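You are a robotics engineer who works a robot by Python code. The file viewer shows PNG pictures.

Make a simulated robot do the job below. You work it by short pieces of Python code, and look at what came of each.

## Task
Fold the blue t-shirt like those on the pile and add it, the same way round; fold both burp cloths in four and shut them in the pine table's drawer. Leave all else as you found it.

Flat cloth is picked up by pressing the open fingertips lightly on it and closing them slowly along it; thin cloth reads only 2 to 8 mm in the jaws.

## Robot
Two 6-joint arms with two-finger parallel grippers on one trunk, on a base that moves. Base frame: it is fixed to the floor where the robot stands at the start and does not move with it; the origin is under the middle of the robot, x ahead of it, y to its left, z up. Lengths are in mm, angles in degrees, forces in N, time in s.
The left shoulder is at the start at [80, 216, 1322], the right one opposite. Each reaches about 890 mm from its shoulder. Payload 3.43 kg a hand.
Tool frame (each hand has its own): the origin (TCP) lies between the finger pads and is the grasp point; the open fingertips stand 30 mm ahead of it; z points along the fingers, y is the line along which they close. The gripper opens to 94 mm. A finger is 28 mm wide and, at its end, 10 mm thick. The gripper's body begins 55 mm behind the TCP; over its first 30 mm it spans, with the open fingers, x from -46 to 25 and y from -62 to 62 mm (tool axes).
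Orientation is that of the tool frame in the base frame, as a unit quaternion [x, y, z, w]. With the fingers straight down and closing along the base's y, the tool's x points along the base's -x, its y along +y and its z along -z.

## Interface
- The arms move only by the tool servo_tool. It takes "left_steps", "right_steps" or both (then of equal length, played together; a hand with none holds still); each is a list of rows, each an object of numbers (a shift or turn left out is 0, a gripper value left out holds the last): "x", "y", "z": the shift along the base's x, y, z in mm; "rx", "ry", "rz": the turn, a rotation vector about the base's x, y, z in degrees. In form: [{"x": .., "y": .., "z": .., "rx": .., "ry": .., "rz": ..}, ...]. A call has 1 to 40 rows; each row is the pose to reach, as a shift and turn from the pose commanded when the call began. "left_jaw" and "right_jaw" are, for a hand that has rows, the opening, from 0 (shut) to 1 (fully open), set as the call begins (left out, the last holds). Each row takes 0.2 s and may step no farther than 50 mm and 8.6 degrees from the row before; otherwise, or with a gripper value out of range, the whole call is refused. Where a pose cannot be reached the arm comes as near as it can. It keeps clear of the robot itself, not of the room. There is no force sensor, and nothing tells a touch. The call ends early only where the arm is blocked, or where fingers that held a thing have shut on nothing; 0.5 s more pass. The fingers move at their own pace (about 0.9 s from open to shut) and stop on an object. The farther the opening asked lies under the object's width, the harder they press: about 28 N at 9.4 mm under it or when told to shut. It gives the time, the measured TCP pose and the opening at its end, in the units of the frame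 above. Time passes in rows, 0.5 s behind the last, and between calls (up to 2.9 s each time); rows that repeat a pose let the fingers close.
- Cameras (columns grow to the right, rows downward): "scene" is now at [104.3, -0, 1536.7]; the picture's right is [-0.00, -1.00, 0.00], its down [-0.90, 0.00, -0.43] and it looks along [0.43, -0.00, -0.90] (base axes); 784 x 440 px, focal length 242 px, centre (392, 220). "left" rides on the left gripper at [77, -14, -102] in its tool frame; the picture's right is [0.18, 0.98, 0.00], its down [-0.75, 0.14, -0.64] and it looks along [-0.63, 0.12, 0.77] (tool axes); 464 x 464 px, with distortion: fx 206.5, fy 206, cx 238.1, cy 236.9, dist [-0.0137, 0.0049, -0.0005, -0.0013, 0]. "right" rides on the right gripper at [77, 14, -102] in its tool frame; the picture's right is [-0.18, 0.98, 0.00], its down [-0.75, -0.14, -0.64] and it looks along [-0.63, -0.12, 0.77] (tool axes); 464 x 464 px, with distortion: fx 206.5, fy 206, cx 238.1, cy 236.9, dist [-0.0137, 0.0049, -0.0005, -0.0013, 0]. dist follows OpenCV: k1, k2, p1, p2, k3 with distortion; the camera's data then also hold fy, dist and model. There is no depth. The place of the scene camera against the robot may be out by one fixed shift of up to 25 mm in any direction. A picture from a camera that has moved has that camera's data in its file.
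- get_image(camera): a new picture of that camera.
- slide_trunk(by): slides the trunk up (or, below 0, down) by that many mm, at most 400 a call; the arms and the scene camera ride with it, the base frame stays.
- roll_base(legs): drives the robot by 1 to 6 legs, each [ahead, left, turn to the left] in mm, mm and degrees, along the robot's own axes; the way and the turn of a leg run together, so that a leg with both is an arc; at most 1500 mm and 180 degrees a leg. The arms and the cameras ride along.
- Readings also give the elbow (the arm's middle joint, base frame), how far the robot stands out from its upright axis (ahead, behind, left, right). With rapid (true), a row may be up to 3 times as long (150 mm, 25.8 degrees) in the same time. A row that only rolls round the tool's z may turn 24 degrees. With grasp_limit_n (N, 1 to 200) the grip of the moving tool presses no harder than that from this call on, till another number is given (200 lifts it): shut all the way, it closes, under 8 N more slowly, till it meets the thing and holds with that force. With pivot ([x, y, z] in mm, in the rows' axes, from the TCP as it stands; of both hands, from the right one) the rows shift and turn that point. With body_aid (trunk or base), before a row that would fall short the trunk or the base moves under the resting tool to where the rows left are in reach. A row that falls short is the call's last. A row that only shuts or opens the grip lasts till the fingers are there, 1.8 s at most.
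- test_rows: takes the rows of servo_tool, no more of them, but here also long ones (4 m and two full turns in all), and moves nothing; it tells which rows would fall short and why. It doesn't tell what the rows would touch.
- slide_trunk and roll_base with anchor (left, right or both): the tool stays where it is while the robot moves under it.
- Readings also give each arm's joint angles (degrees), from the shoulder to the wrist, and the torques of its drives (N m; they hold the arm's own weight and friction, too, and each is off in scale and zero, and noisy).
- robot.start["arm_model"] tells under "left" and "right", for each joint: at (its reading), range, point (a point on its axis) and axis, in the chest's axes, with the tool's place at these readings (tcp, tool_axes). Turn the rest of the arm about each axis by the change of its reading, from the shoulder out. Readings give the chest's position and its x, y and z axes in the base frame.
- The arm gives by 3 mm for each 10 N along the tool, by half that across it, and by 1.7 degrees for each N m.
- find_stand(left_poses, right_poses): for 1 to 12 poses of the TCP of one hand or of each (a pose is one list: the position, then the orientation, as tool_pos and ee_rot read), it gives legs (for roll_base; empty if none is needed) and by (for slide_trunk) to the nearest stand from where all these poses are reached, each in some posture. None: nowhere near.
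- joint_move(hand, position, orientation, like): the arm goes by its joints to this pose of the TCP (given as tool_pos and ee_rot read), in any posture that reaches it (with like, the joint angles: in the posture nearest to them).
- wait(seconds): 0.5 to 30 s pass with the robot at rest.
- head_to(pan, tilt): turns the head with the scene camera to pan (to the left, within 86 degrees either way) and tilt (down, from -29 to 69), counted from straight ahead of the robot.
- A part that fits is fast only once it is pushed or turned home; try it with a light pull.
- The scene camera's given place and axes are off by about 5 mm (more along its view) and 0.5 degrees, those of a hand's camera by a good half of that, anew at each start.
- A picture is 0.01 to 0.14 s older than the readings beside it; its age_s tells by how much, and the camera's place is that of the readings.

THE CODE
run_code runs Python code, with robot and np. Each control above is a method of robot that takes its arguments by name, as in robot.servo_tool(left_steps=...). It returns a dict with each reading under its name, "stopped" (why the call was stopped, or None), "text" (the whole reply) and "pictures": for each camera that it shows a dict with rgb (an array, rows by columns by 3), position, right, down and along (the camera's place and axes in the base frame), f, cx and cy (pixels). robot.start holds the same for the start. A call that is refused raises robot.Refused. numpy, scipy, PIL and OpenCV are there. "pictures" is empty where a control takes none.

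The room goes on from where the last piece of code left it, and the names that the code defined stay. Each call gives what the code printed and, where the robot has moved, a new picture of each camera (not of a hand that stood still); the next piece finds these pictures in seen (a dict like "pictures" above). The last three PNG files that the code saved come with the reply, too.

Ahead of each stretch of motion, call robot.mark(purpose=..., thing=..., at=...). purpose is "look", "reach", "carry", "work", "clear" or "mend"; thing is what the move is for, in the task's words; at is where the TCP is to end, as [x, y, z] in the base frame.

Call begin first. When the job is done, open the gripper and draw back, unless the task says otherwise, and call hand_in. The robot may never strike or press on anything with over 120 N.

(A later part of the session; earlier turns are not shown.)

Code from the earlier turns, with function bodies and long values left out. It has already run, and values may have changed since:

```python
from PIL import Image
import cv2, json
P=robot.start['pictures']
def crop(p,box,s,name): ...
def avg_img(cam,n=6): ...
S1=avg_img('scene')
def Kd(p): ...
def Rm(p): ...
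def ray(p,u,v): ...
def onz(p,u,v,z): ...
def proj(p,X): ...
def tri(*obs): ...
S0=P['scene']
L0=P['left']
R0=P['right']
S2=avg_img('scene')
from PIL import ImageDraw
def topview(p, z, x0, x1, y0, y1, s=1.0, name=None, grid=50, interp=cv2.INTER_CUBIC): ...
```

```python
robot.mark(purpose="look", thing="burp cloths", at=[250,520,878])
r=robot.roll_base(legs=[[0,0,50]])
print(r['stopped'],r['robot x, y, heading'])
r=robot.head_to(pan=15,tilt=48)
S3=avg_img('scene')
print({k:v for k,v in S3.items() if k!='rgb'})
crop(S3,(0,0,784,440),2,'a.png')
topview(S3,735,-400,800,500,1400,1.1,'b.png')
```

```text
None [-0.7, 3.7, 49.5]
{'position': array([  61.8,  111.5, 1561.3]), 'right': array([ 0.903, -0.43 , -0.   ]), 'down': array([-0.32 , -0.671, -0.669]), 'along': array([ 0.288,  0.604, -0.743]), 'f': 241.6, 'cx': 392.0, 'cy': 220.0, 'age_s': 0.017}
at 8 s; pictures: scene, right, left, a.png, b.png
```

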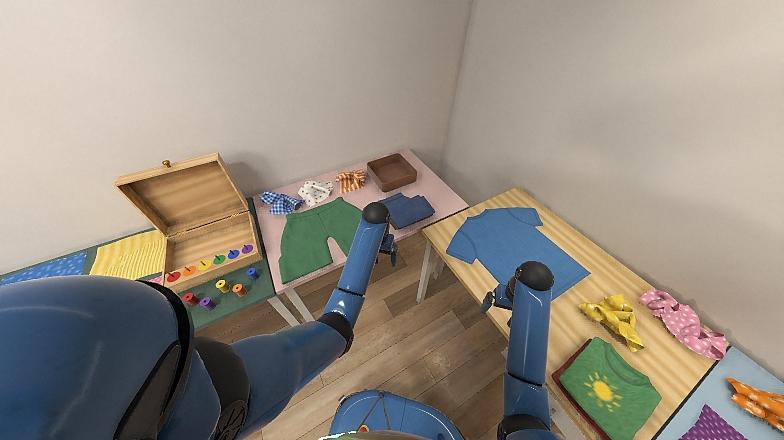

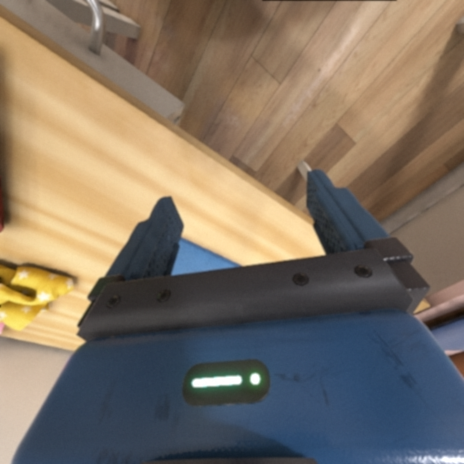

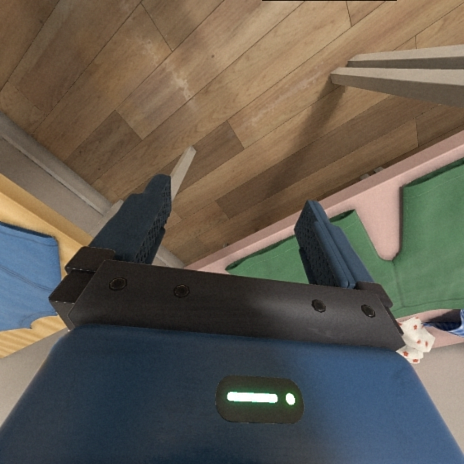

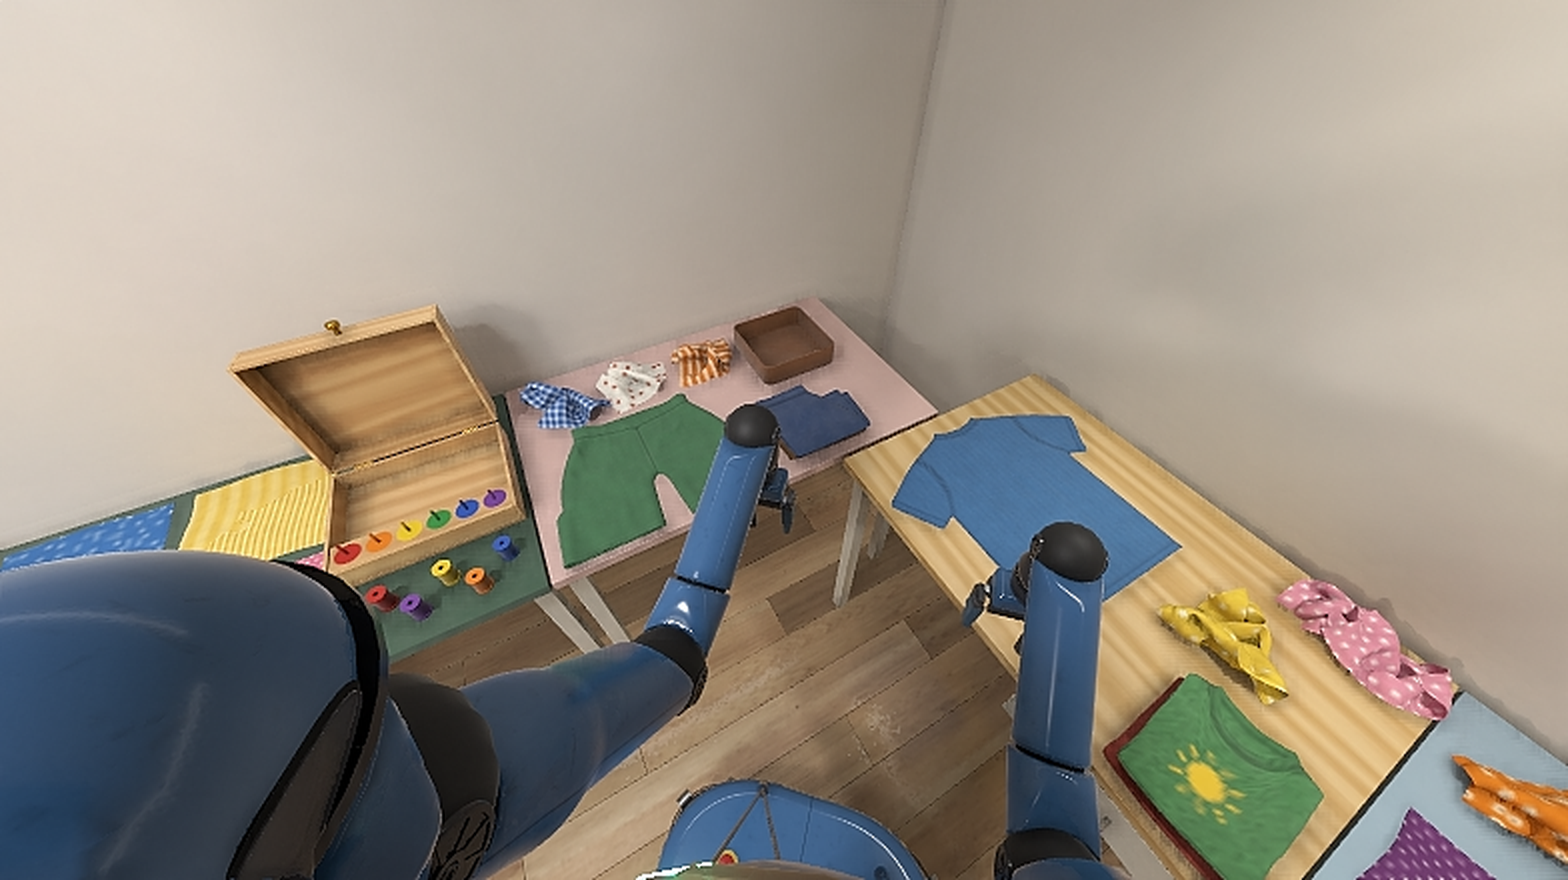

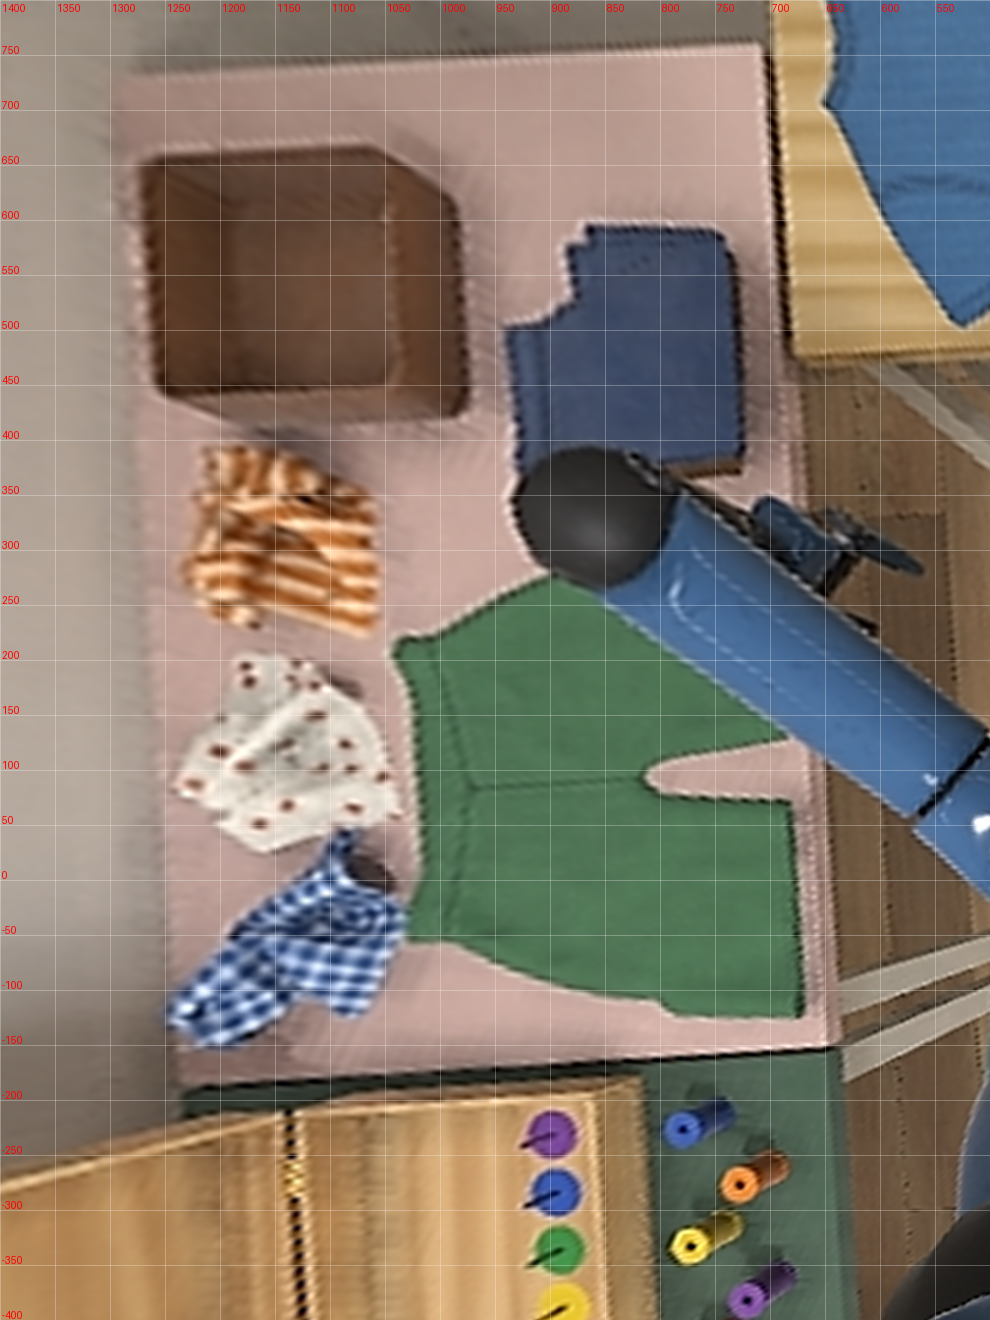

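```python
robot.mark(purpose="look", thing="burp cloths", at=[-480,320,878])
r=robot.roll_base(legs=[[0,0,80]])
print(r['stopped'],r['robot x, y, heading'])
S4=avg_img('scene')
print({k:v for k,v in S4.items() if k!='rgb'})
crop(S4,(0,0,784,440),2,'a.png')
topview(S4,735,-1400,-100,400,1400,1.1,'b.png')
```

```text
None [1.8, 4.8, 130.2]
{'position': array([ -99.8,   79.2, 1561.3]), 'right': array([ 0.569,  0.823, -0.   ]), 'down': array([ 0.611, -0.423, -0.669]), 'along': array([-0.55 ,  0.38 , -0.743]), 'f': 241.6, 'cx': 392.0, 'cy': 220.0, 'age_s': 0.026}
at 11 s; pictures: scene, right, left, a.png, b.png
```

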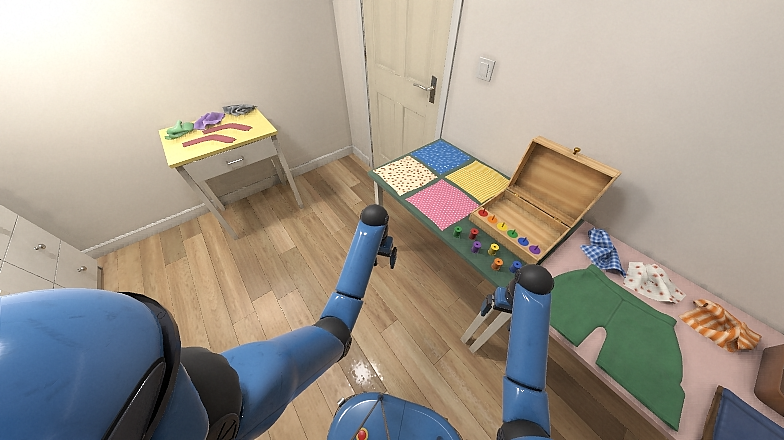

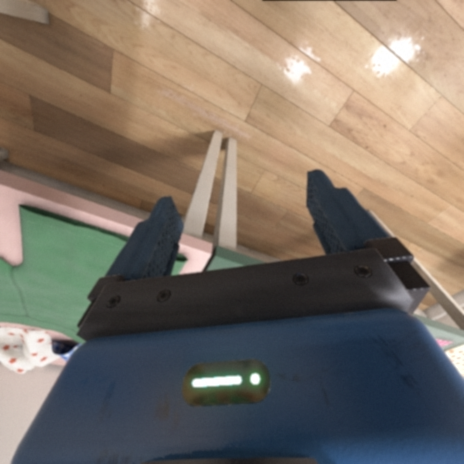

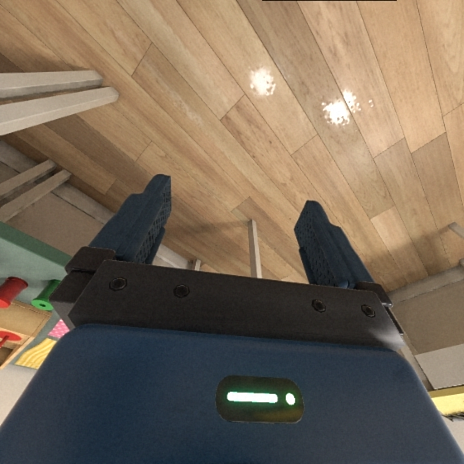

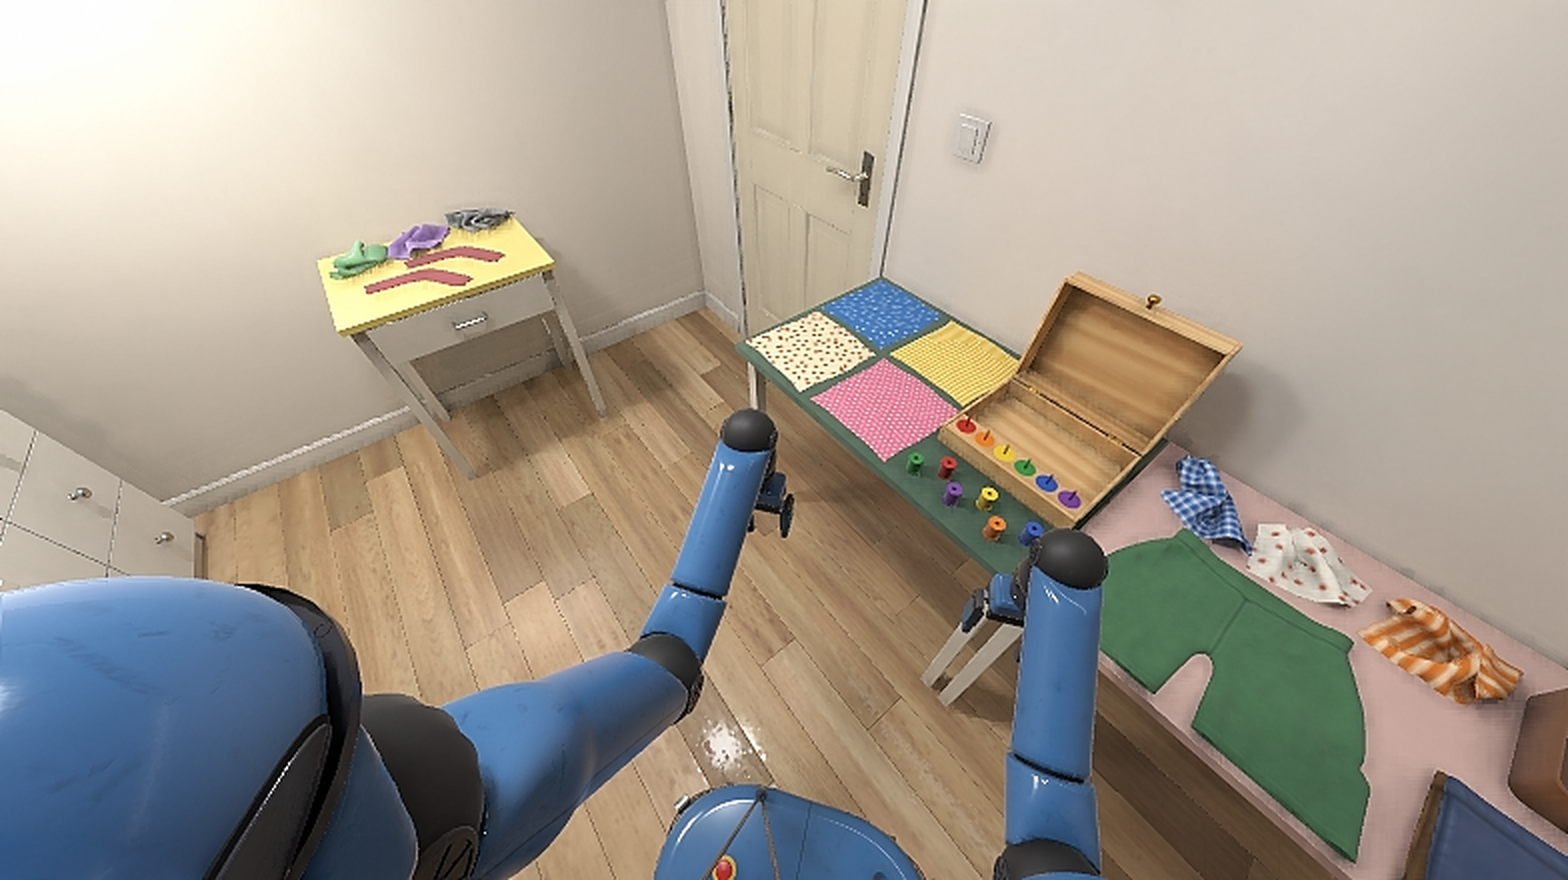

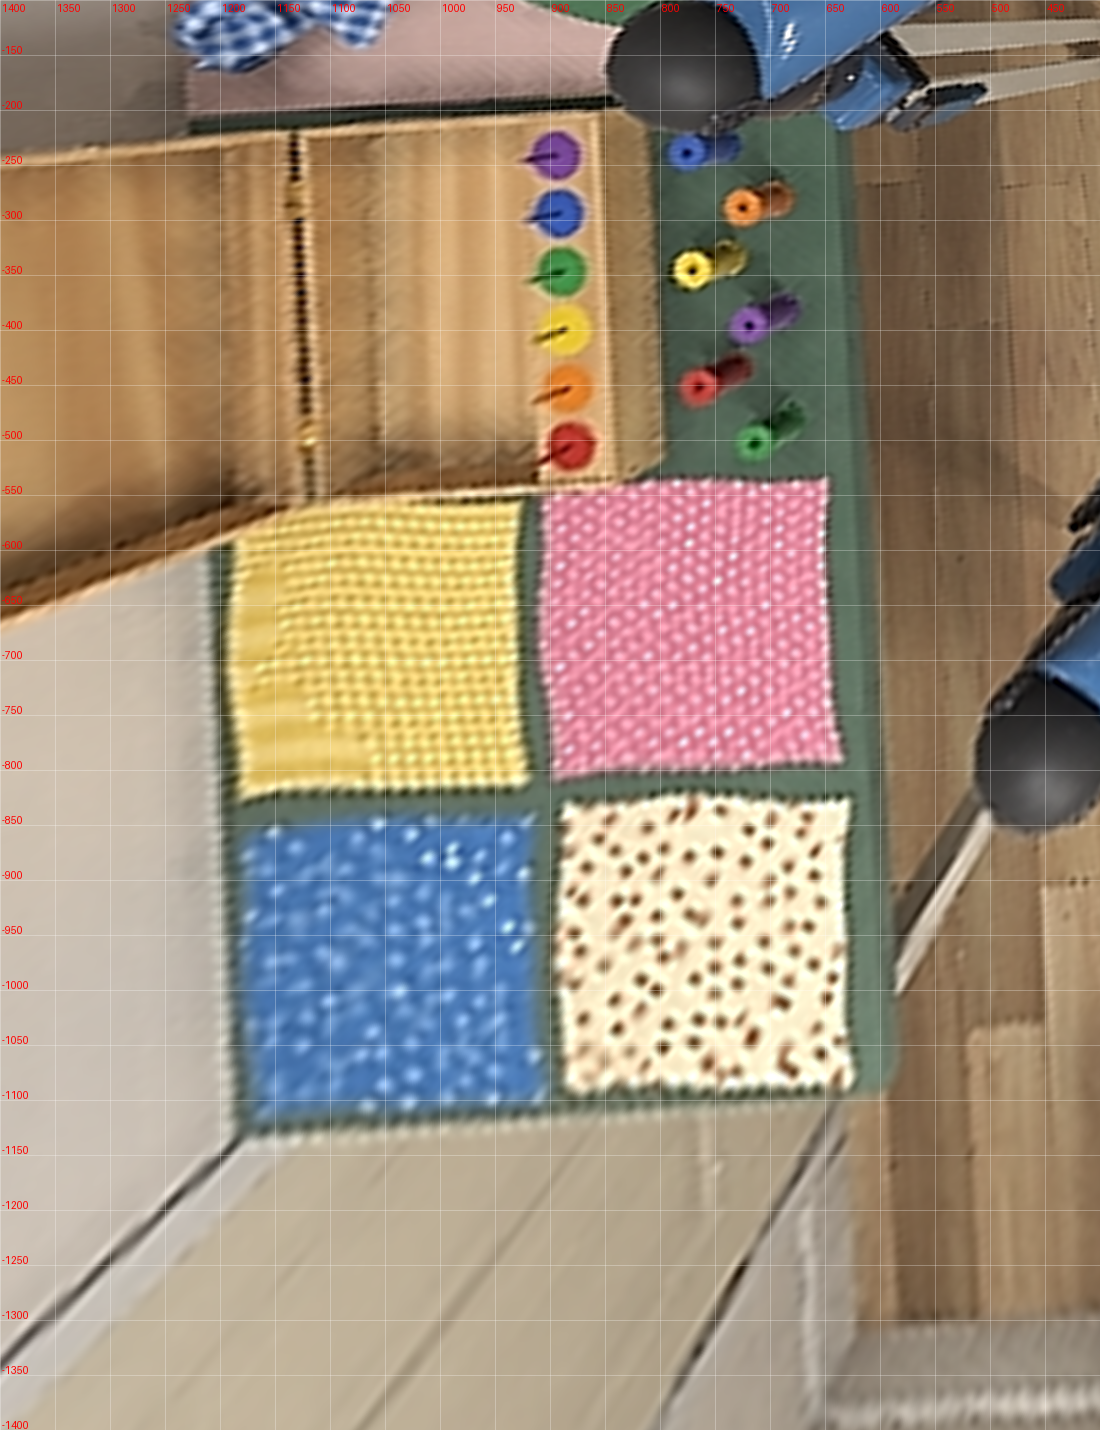

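```python
crop(S4,(140,90,310,190),8,'a.png')
robot.mark(purpose="look", thing="burp cloths", at=[-497,297,878])
r=robot.head_to(pan=80,tilt=12)
S5=avg_img('scene')
print({k:v for k,v in S5.items() if k!='rgb'})
crop(S5,(0,0,784,440),2,'b.png')
```

```text
{'position': array([-124.2,  -38. , 1632.4]), 'right': array([-0.505,  0.863, -0.   ]), 'down': array([ 0.18 ,  0.105, -0.978]), 'along': array([-0.844, -0.494, -0.209]), 'f': 241.6, 'cx': 392.0, 'cy': 220.0, 'age_s': 0.047}
at 13 s; pictures: scene, a.png, b.png
```

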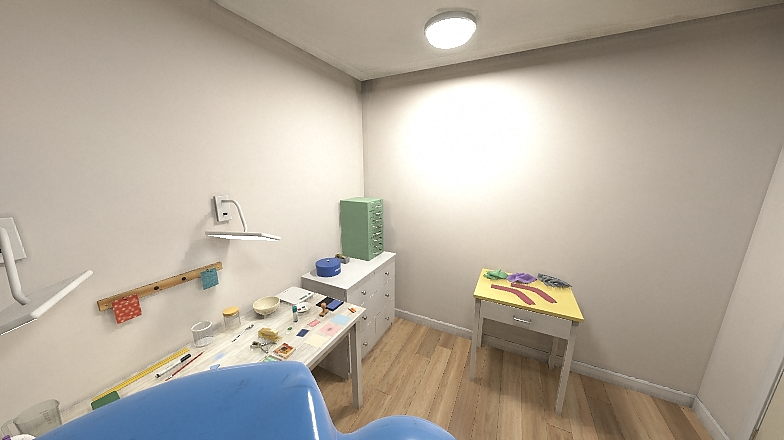

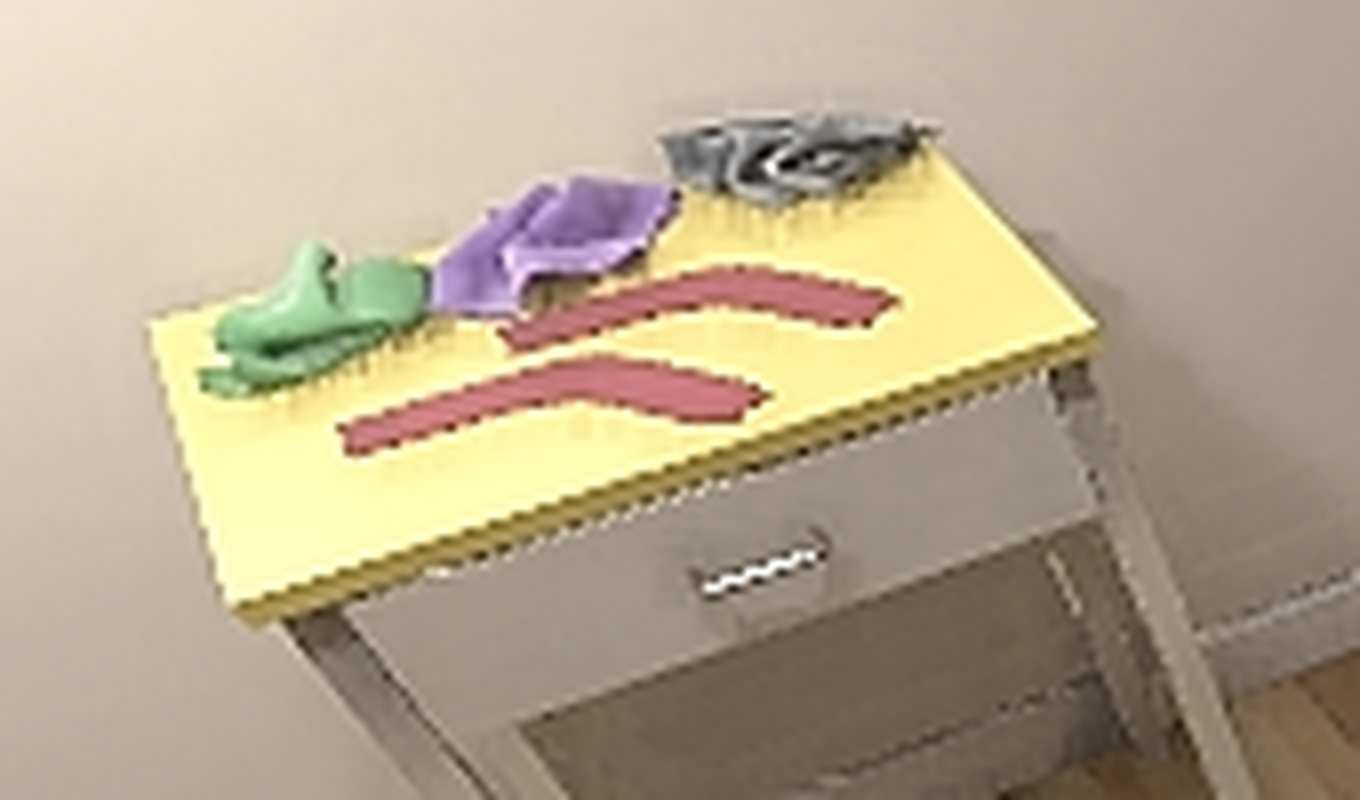

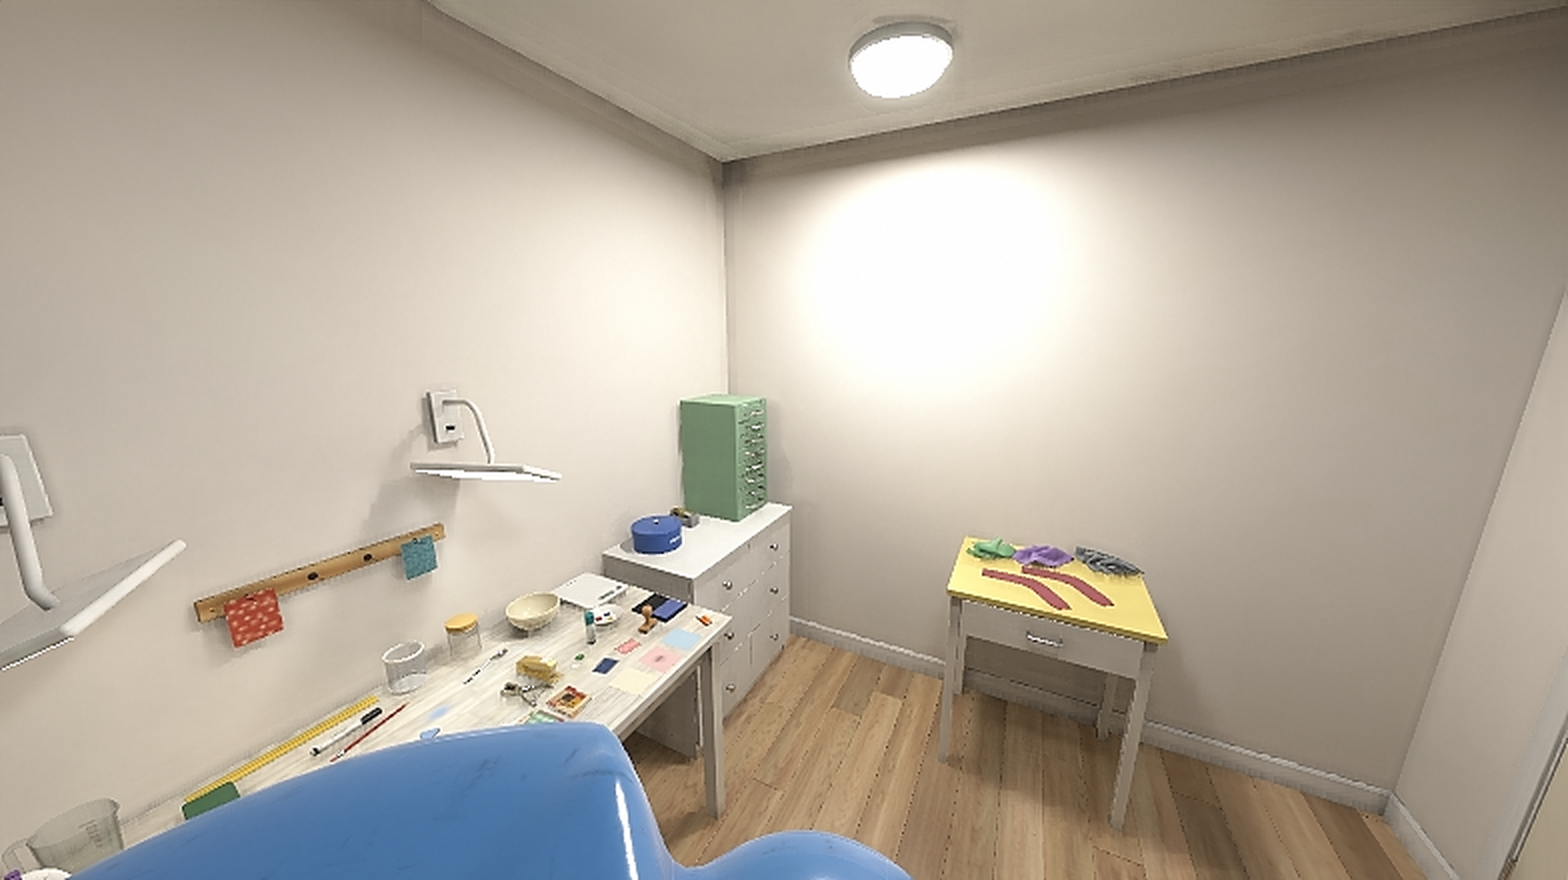

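```python
np.set_printoptions(precision=1,suppress=True)
print('pine left front foot',onz(S3,420,302,0))
print('pine right front foot',onz(S0,419,258,0),onz(S0,427,258,0))
print('pink feet',onz(S4,464,343,0),onz(S4,473,351,0))
for z in (200,300,400): print('base front',z,onz(S3,380,390,z),onz(S3,345,398,z),onz(S3,440,415,z))
crop(S3,(320,170,620,440),4,'a.png')
topview(S3,735,400,1150,-300,800,1.3,'b.png')
print(robot.start['arm_model']['left'])
```

```text
pine left front foot [518.5 636.8   0. ]
pine right front foot [ 566.1 -177.2    0. ] [ 566.1 -229.7    0. ]
pink feet [-200.2  669.9    0. ] [-139.7  681.6    0. ]
base front 200 [ 81.9 283.4 200. ] [-74.2 324.5 200. ] [283.5  87.2 200. ]
base front 300 [ 80.4 270.8 300. ] [-64.2 308.8 300. ] [267.3  88.9 300. ]
base front 400 [ 78.9 258.1 400. ] [-54.2 293.2 400. ] [251.   90.7 400. ]
{'at': [-2.86, 20.05, 0.0, 92.87, 0.0, -112.92, 2.85], 'range': [[-107.0, 107.0], [-66.0, 124.0], [0.0, 0.0], [2.0, 147.0], [-164.0, 164.0], [-115.0, 115.0], [-172.0, 172.0]], 'point': [[79.7, 215.6, 102.1], [79.7, 215.6, 0.2], [116.9, 213.8, -101.9], [238.6, 207.7, -327.5], [346.5, 202.3, -322.0], [545.1, 192.4, -237.9], [545.1, 192.4, -307.9]], 'axis': [[-0.0002, 0.0, 1.0], [-0.0499, -0.9988, 0.0], [0.0, 0.0, 0.0], [-0.0499, -0.9988, 0.0], [-0.9198, 0.0459, -0.3896], [-0.0499, -0.9988, -0.0001], [-0.0002, 0.0, 1.0]], 'slides': [False, False, False, False, False, False, False], 'tcp': [545.1, 192.4, -442.9], 'tool_axes': [[-1.0, 0.0002, -0.0002], [0.0002, 1.0, 0.0], [0.0002, 0.0, -1.0]]}
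at 13 s; pictures: a.png, b.png
```

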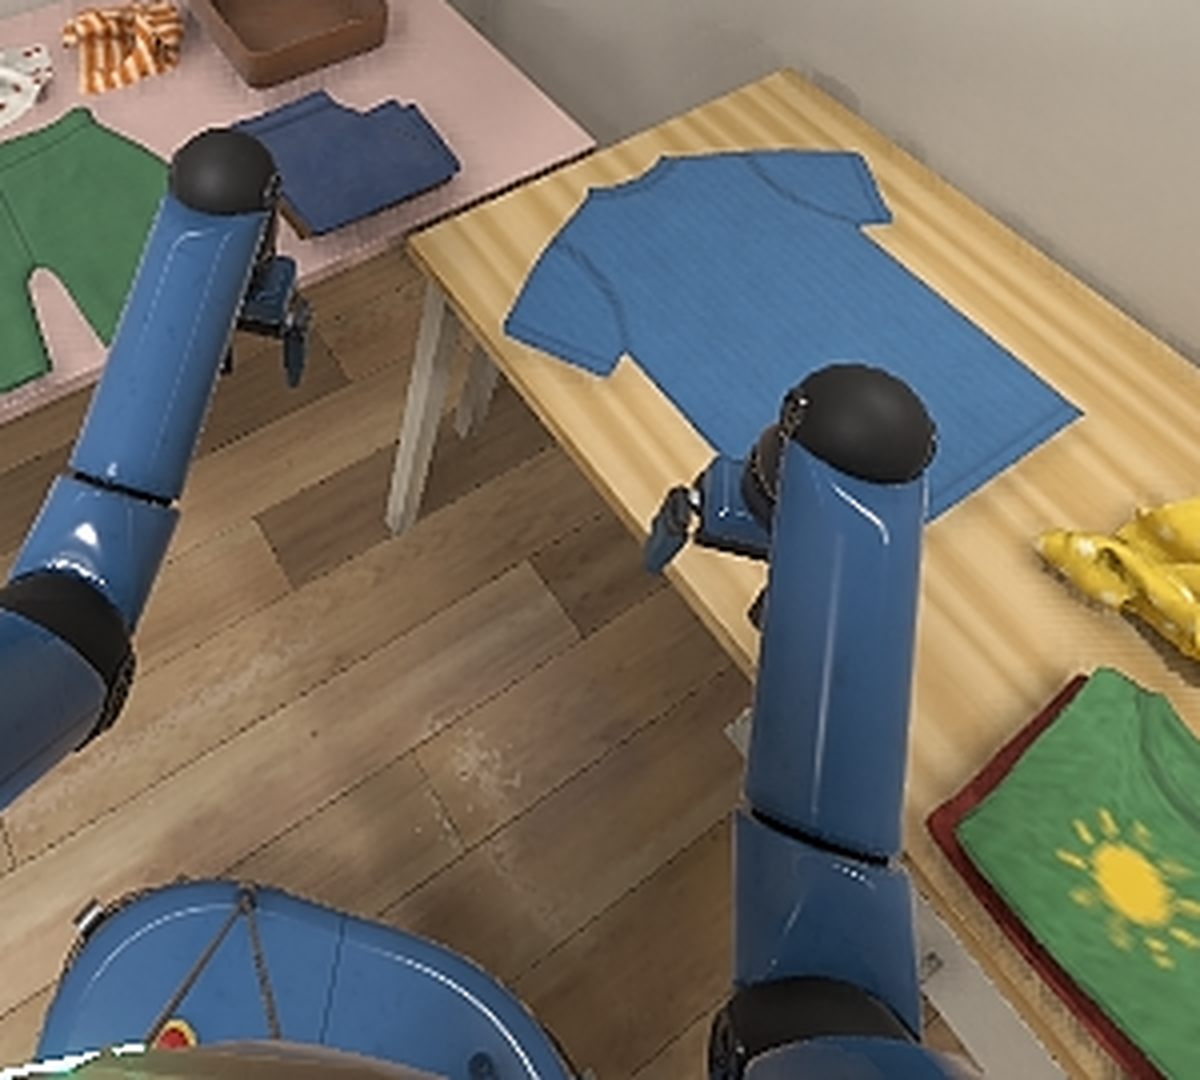

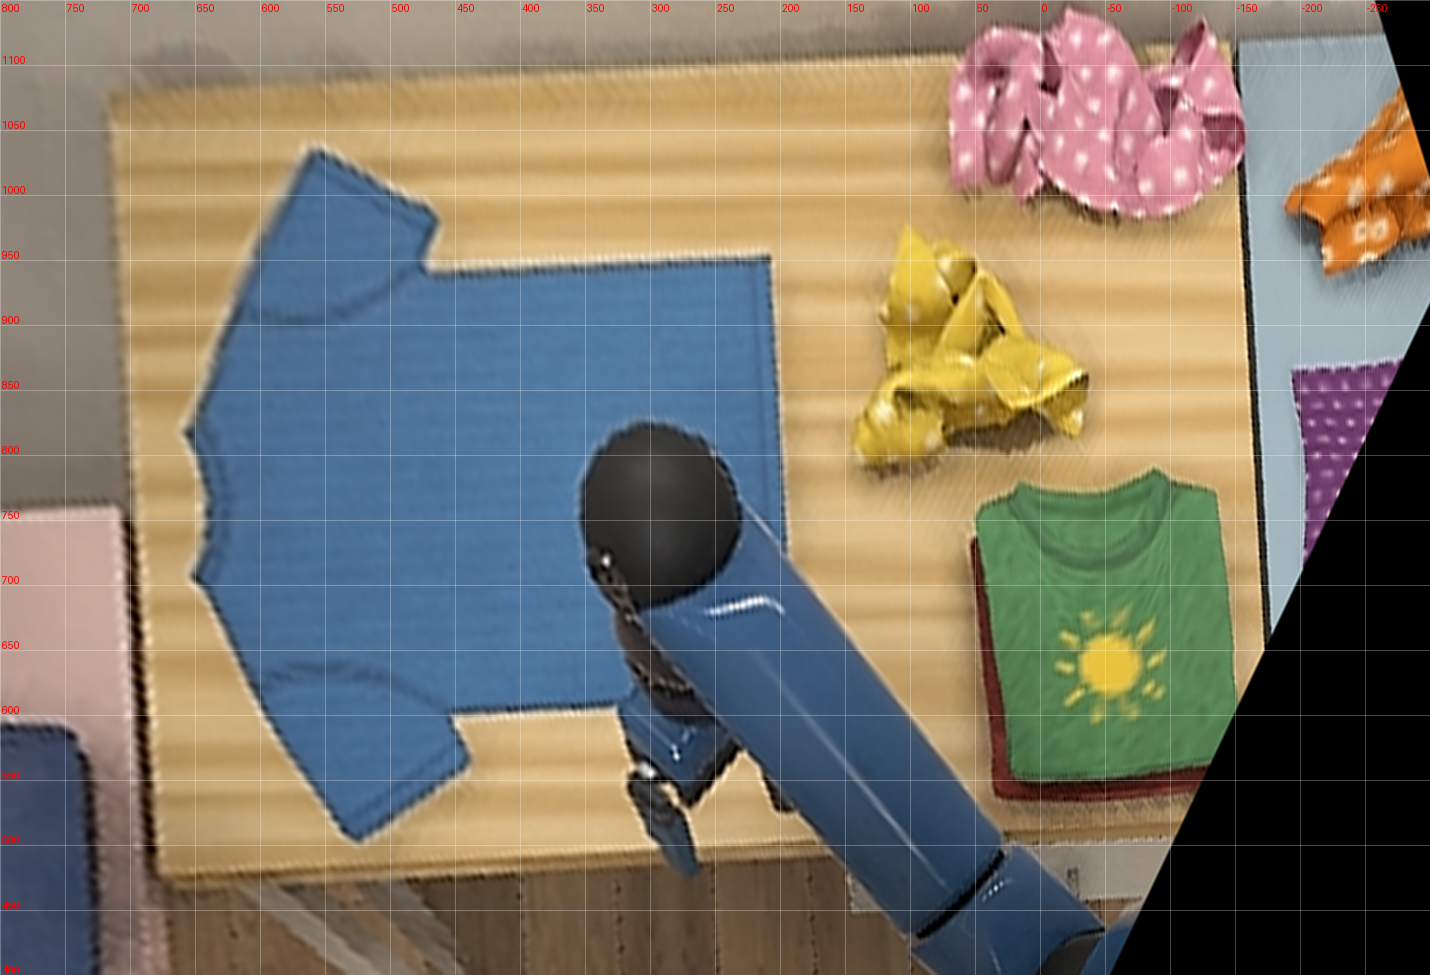

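```python
from scipy.spatial.transform import Rotation as Rot, Slerp
def Rz(a): return Rot.from_euler('z',a,degrees=True).as_matrix()
def Ry(a): return Rot.from_euler('y',a,degrees=True).as_matrix()
def Rx(a): return Rot.from_euler('x',a,degrees=True).as_matrix()
ST=r
robot.mark(purpose="reach", thing="blue t-shirt", at=[715,520,878])
robot.head_to(pan=5,tilt=52)
h=3.0; d=Rz(-h)[:2,:2]@np.array([180-1.8,295-4.8])
ST=robot.roll_base(legs=[[0,0,h-130.2],[float(d[0]),float(d[1]),0]])
print(ST['text'])
S6=avg_img('scene');L6=avg_img('left');R6=avg_img('right')
topview(S6,735,400,1150,-300,800,1.3,'a.png')
topview(L6,735,400,1150,-300,800,1.3,'b.png')
topview(R6,735,400,1150,-300,800,1.3,'c.png')
```

```text
time_s: 22.6
left_tool_pos: [731.4, 492.9, 876.8]
left_ee_rot: [-0.01, 1.0, -0.002, -0.001]
left_gripper_width: 94.0
left_joint angles: [-2.8, 20.1, 0.0, 92.8, 0.0, -112.9, 2.8]
left_joint torques: [0.24, 14.31, 0.87, 5.96, 0.1, -0.11, -0.01]
left_elbow: [423.0, 500.0, 994.0]
right_tool_pos: [662.1, 78.3, 861.0]
right_ee_rot: [-0.01, 1.0, -0.003, -0.003]
right_gripper_width: 94.0
right_joint angles: [0.7, 7.6, 0.0, 107.1, -0.2, -114.9, -0.7]
right_joint torques: [0.04, 11.08, 0.21, 6.77, -0.03, -0.11, -0.02]
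right_elbow: [358.0, 74.0, 967.0]
trunk travel left (down, up): [-653.0, 187.0]
robot x, y, heading: [185.9, 285.7, 1.2]
stands out: [590.0, 370.0, 340.0, 340.0]
chest position: [190.8, 290.6, 1321.5]
chest axes: [[0.9998, 0.0203, -0.0018], [-0.0203, 0.9998, -0.0027], [0.0017, 0.0027, 1.0]]
head pan, tilt: [5.0, 52.0]
at 23 s; pictures: scene, right, left, a.png, b.png, c.png
```

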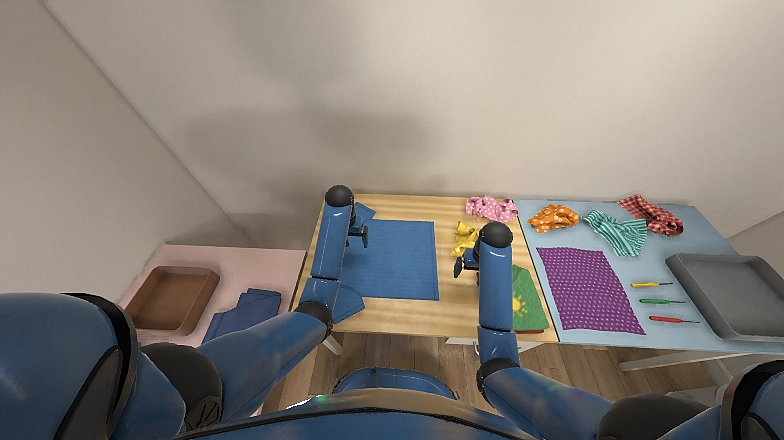

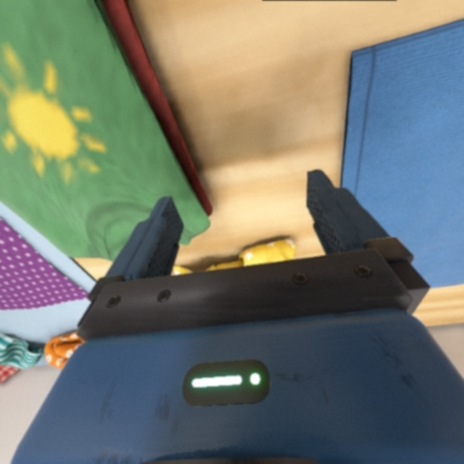

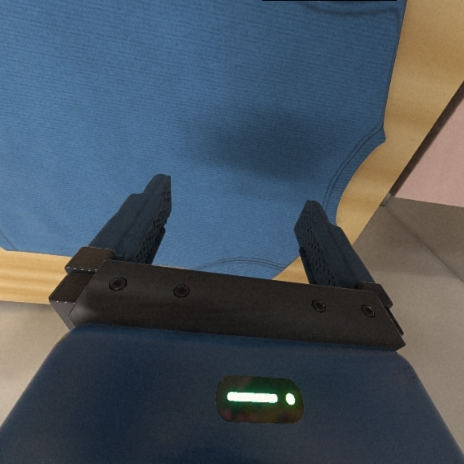

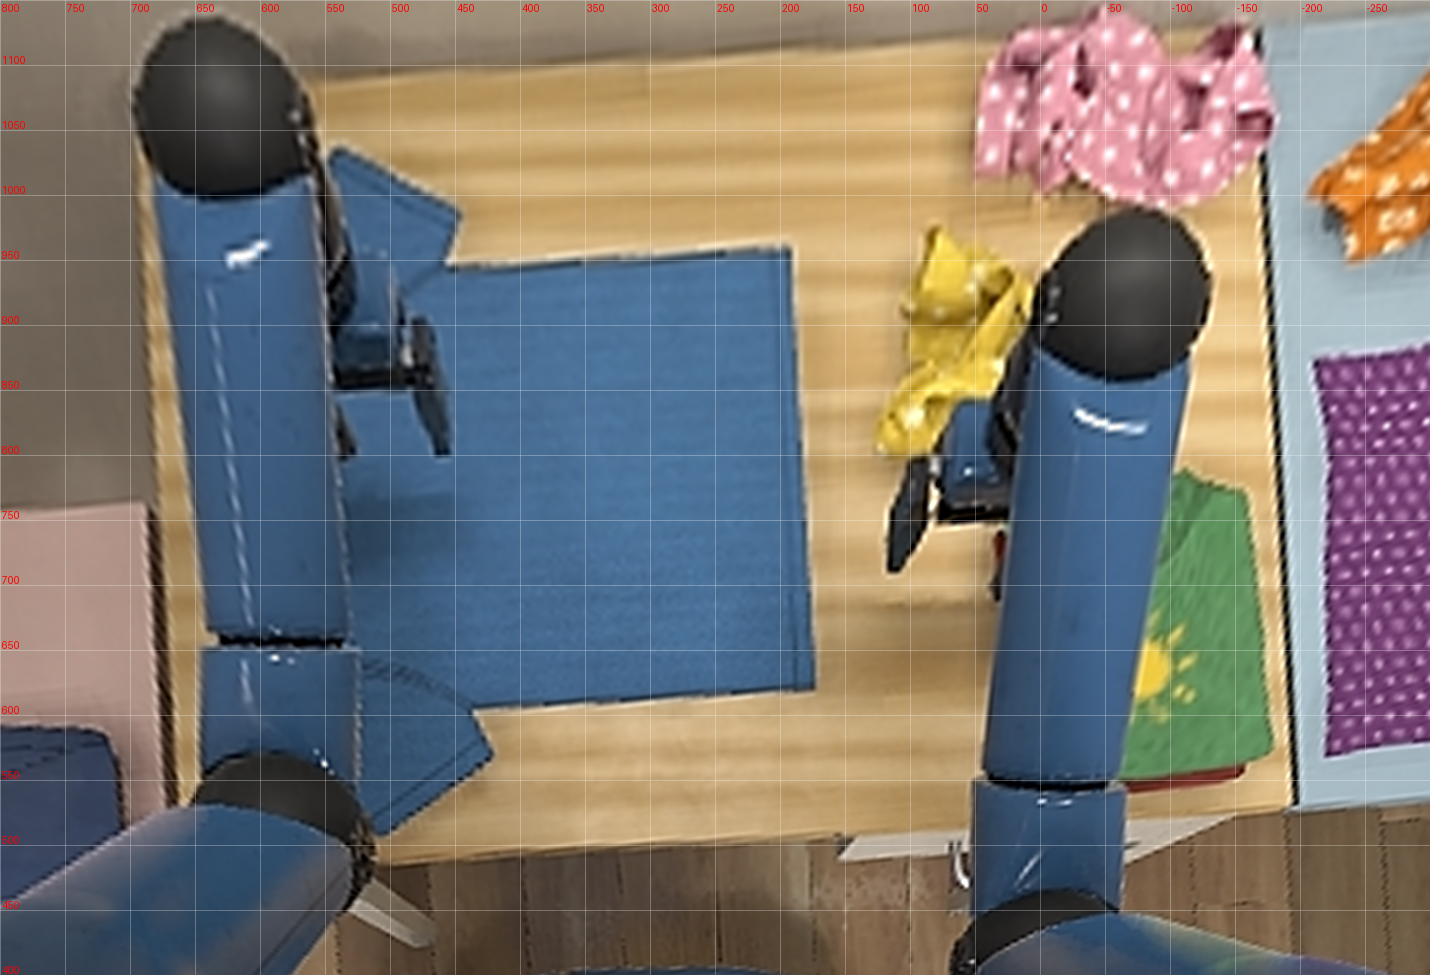

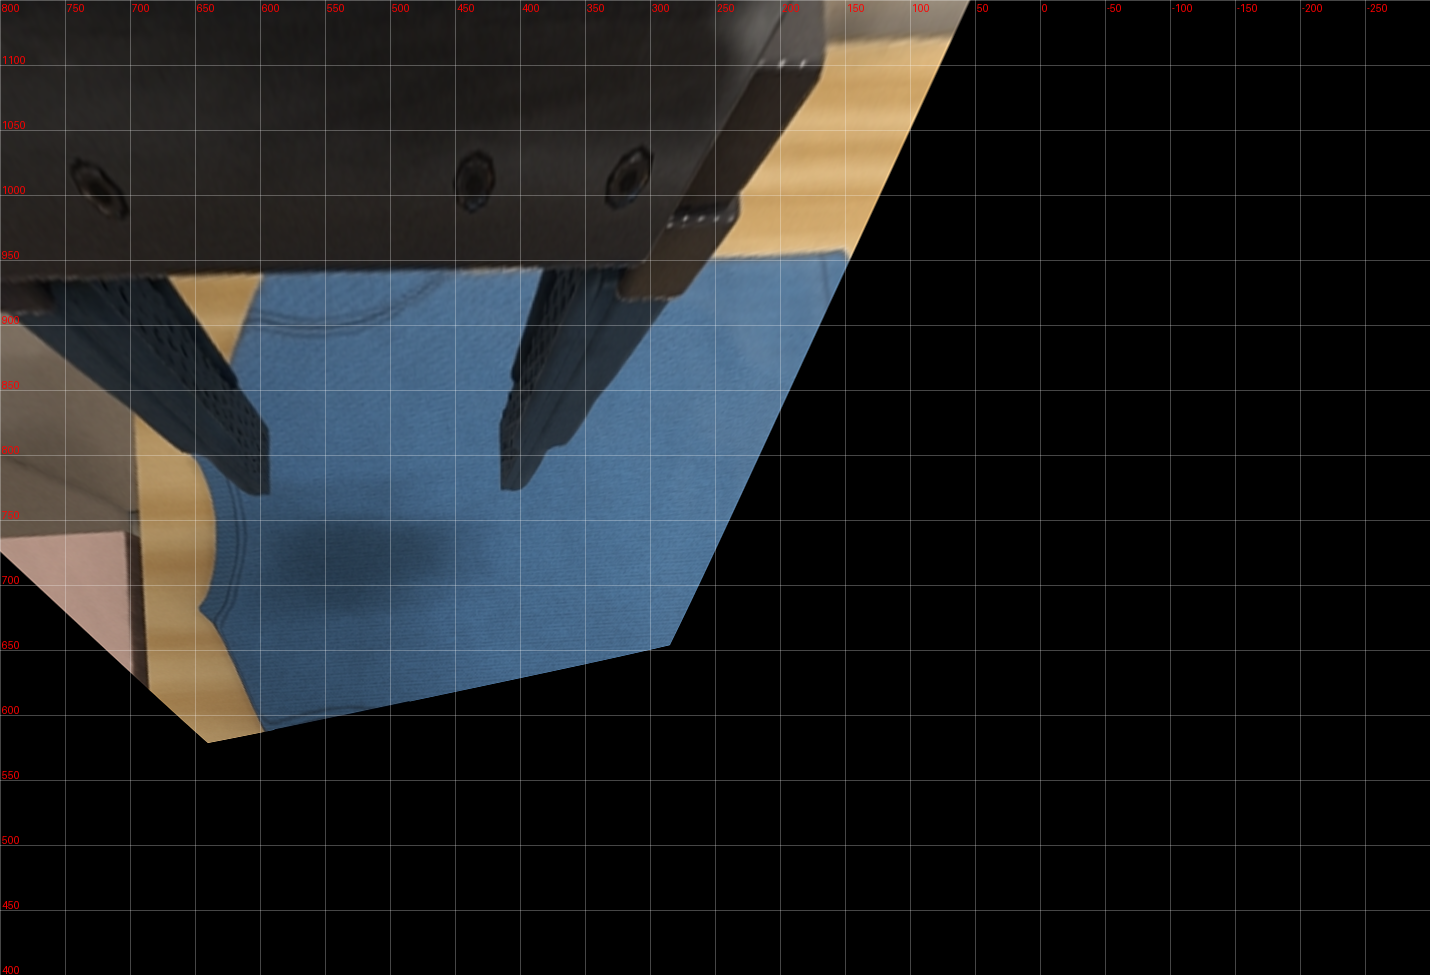

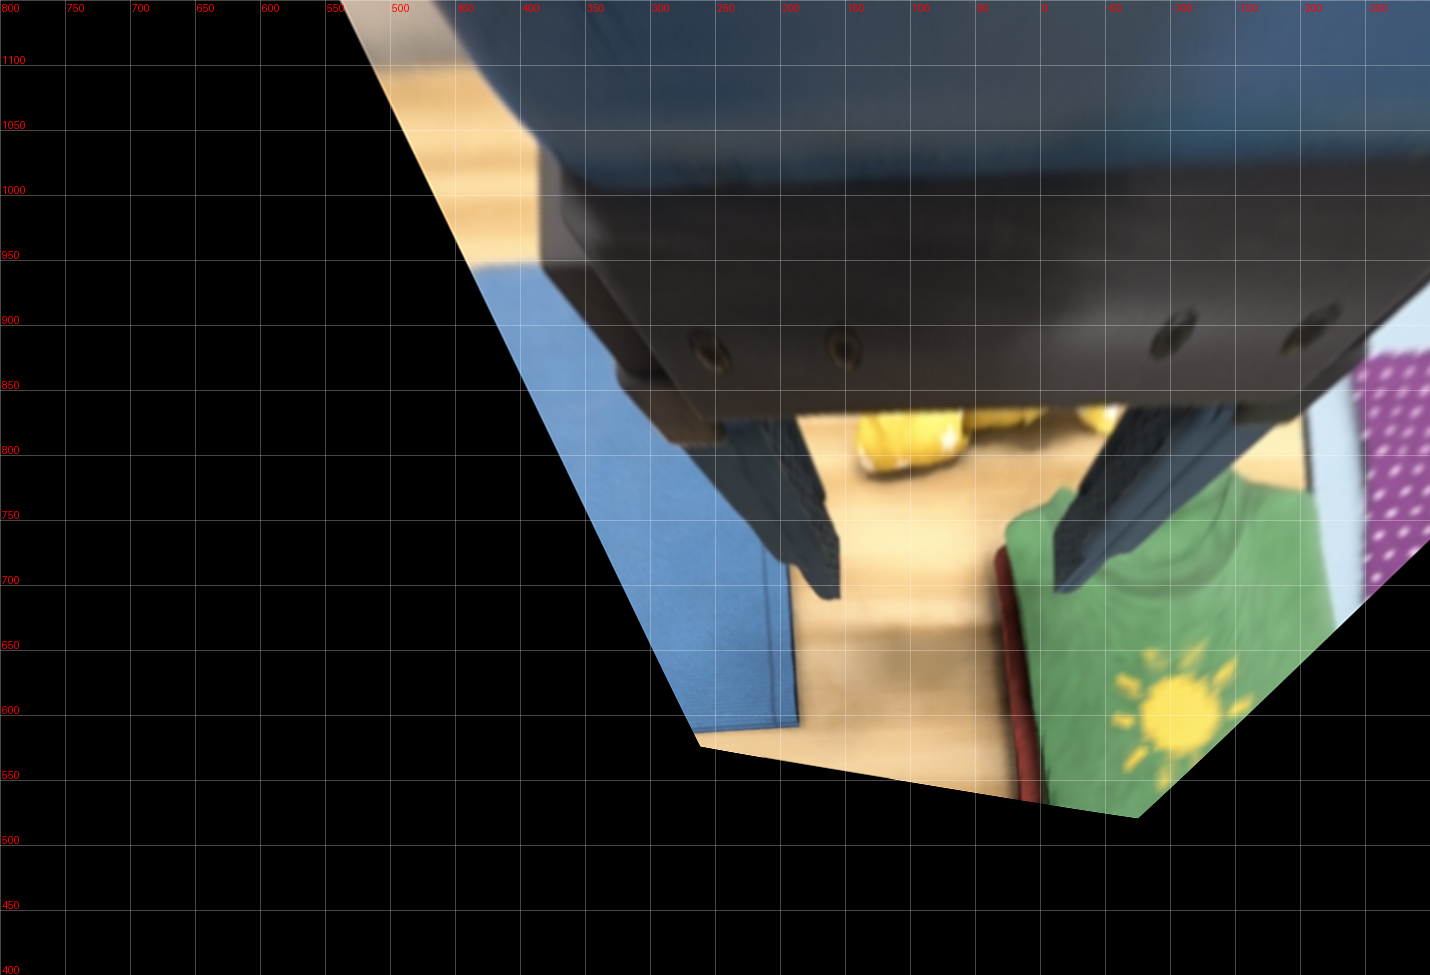

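```python
def patches(items,name,half=14,s=10):
    ims=[]
    for p,u,v in items:
        u0,v0=int(round(u))-half,int(round(v))-half
        im=Image.fromarray(p['rgb']).crop((u0,v0,u0+2*half+1,v0+2*half+1)).resize(((2*half+1)*s,)*2,Image.BICUBIC)
        D=ImageDraw.Draw(im);cx,cy=(u-u0+.5)*s,(v-v0+.5)*s
        D.line([(cx-8,cy),(cx+8,cy)],fill=(255,0,0));D.line([(cx,cy-8),(cx,cy+8)],fill=(255,0,0));D.text((2,2),f'{u:.1f},{v:.1f}',fill=(255,255,255))
        ims.append(im)
    n=5;w=ims[0].width+4;I=Image.new('RGB',(w*min(n,len(ims)),w*((len(ims)+n-1)//n)))
    for i,im in enumerate(ims): I.paste(im,((i%n)*w,(i//n)*w))
    I.save(name)
items=[(L0,215,198),(R6,352,51),(S0,348,189),(S6,439,300),(L0,417,220),
(L6,9,250),(S0,348.5,126),(S3,590,273),(S6,434,222),(L6,385,139),
(S0,237,172),(S3,467,217),(S0,280,193),(S3,476,258),(S6,361,296)]
patches(items,'a.png')
print(tri((L0,215,198),(R6,352,51)))
```

```text
(array([590. , 172.5, 766.1]), [0.7, 0.7])
at 23 s; pictures: a.png
```

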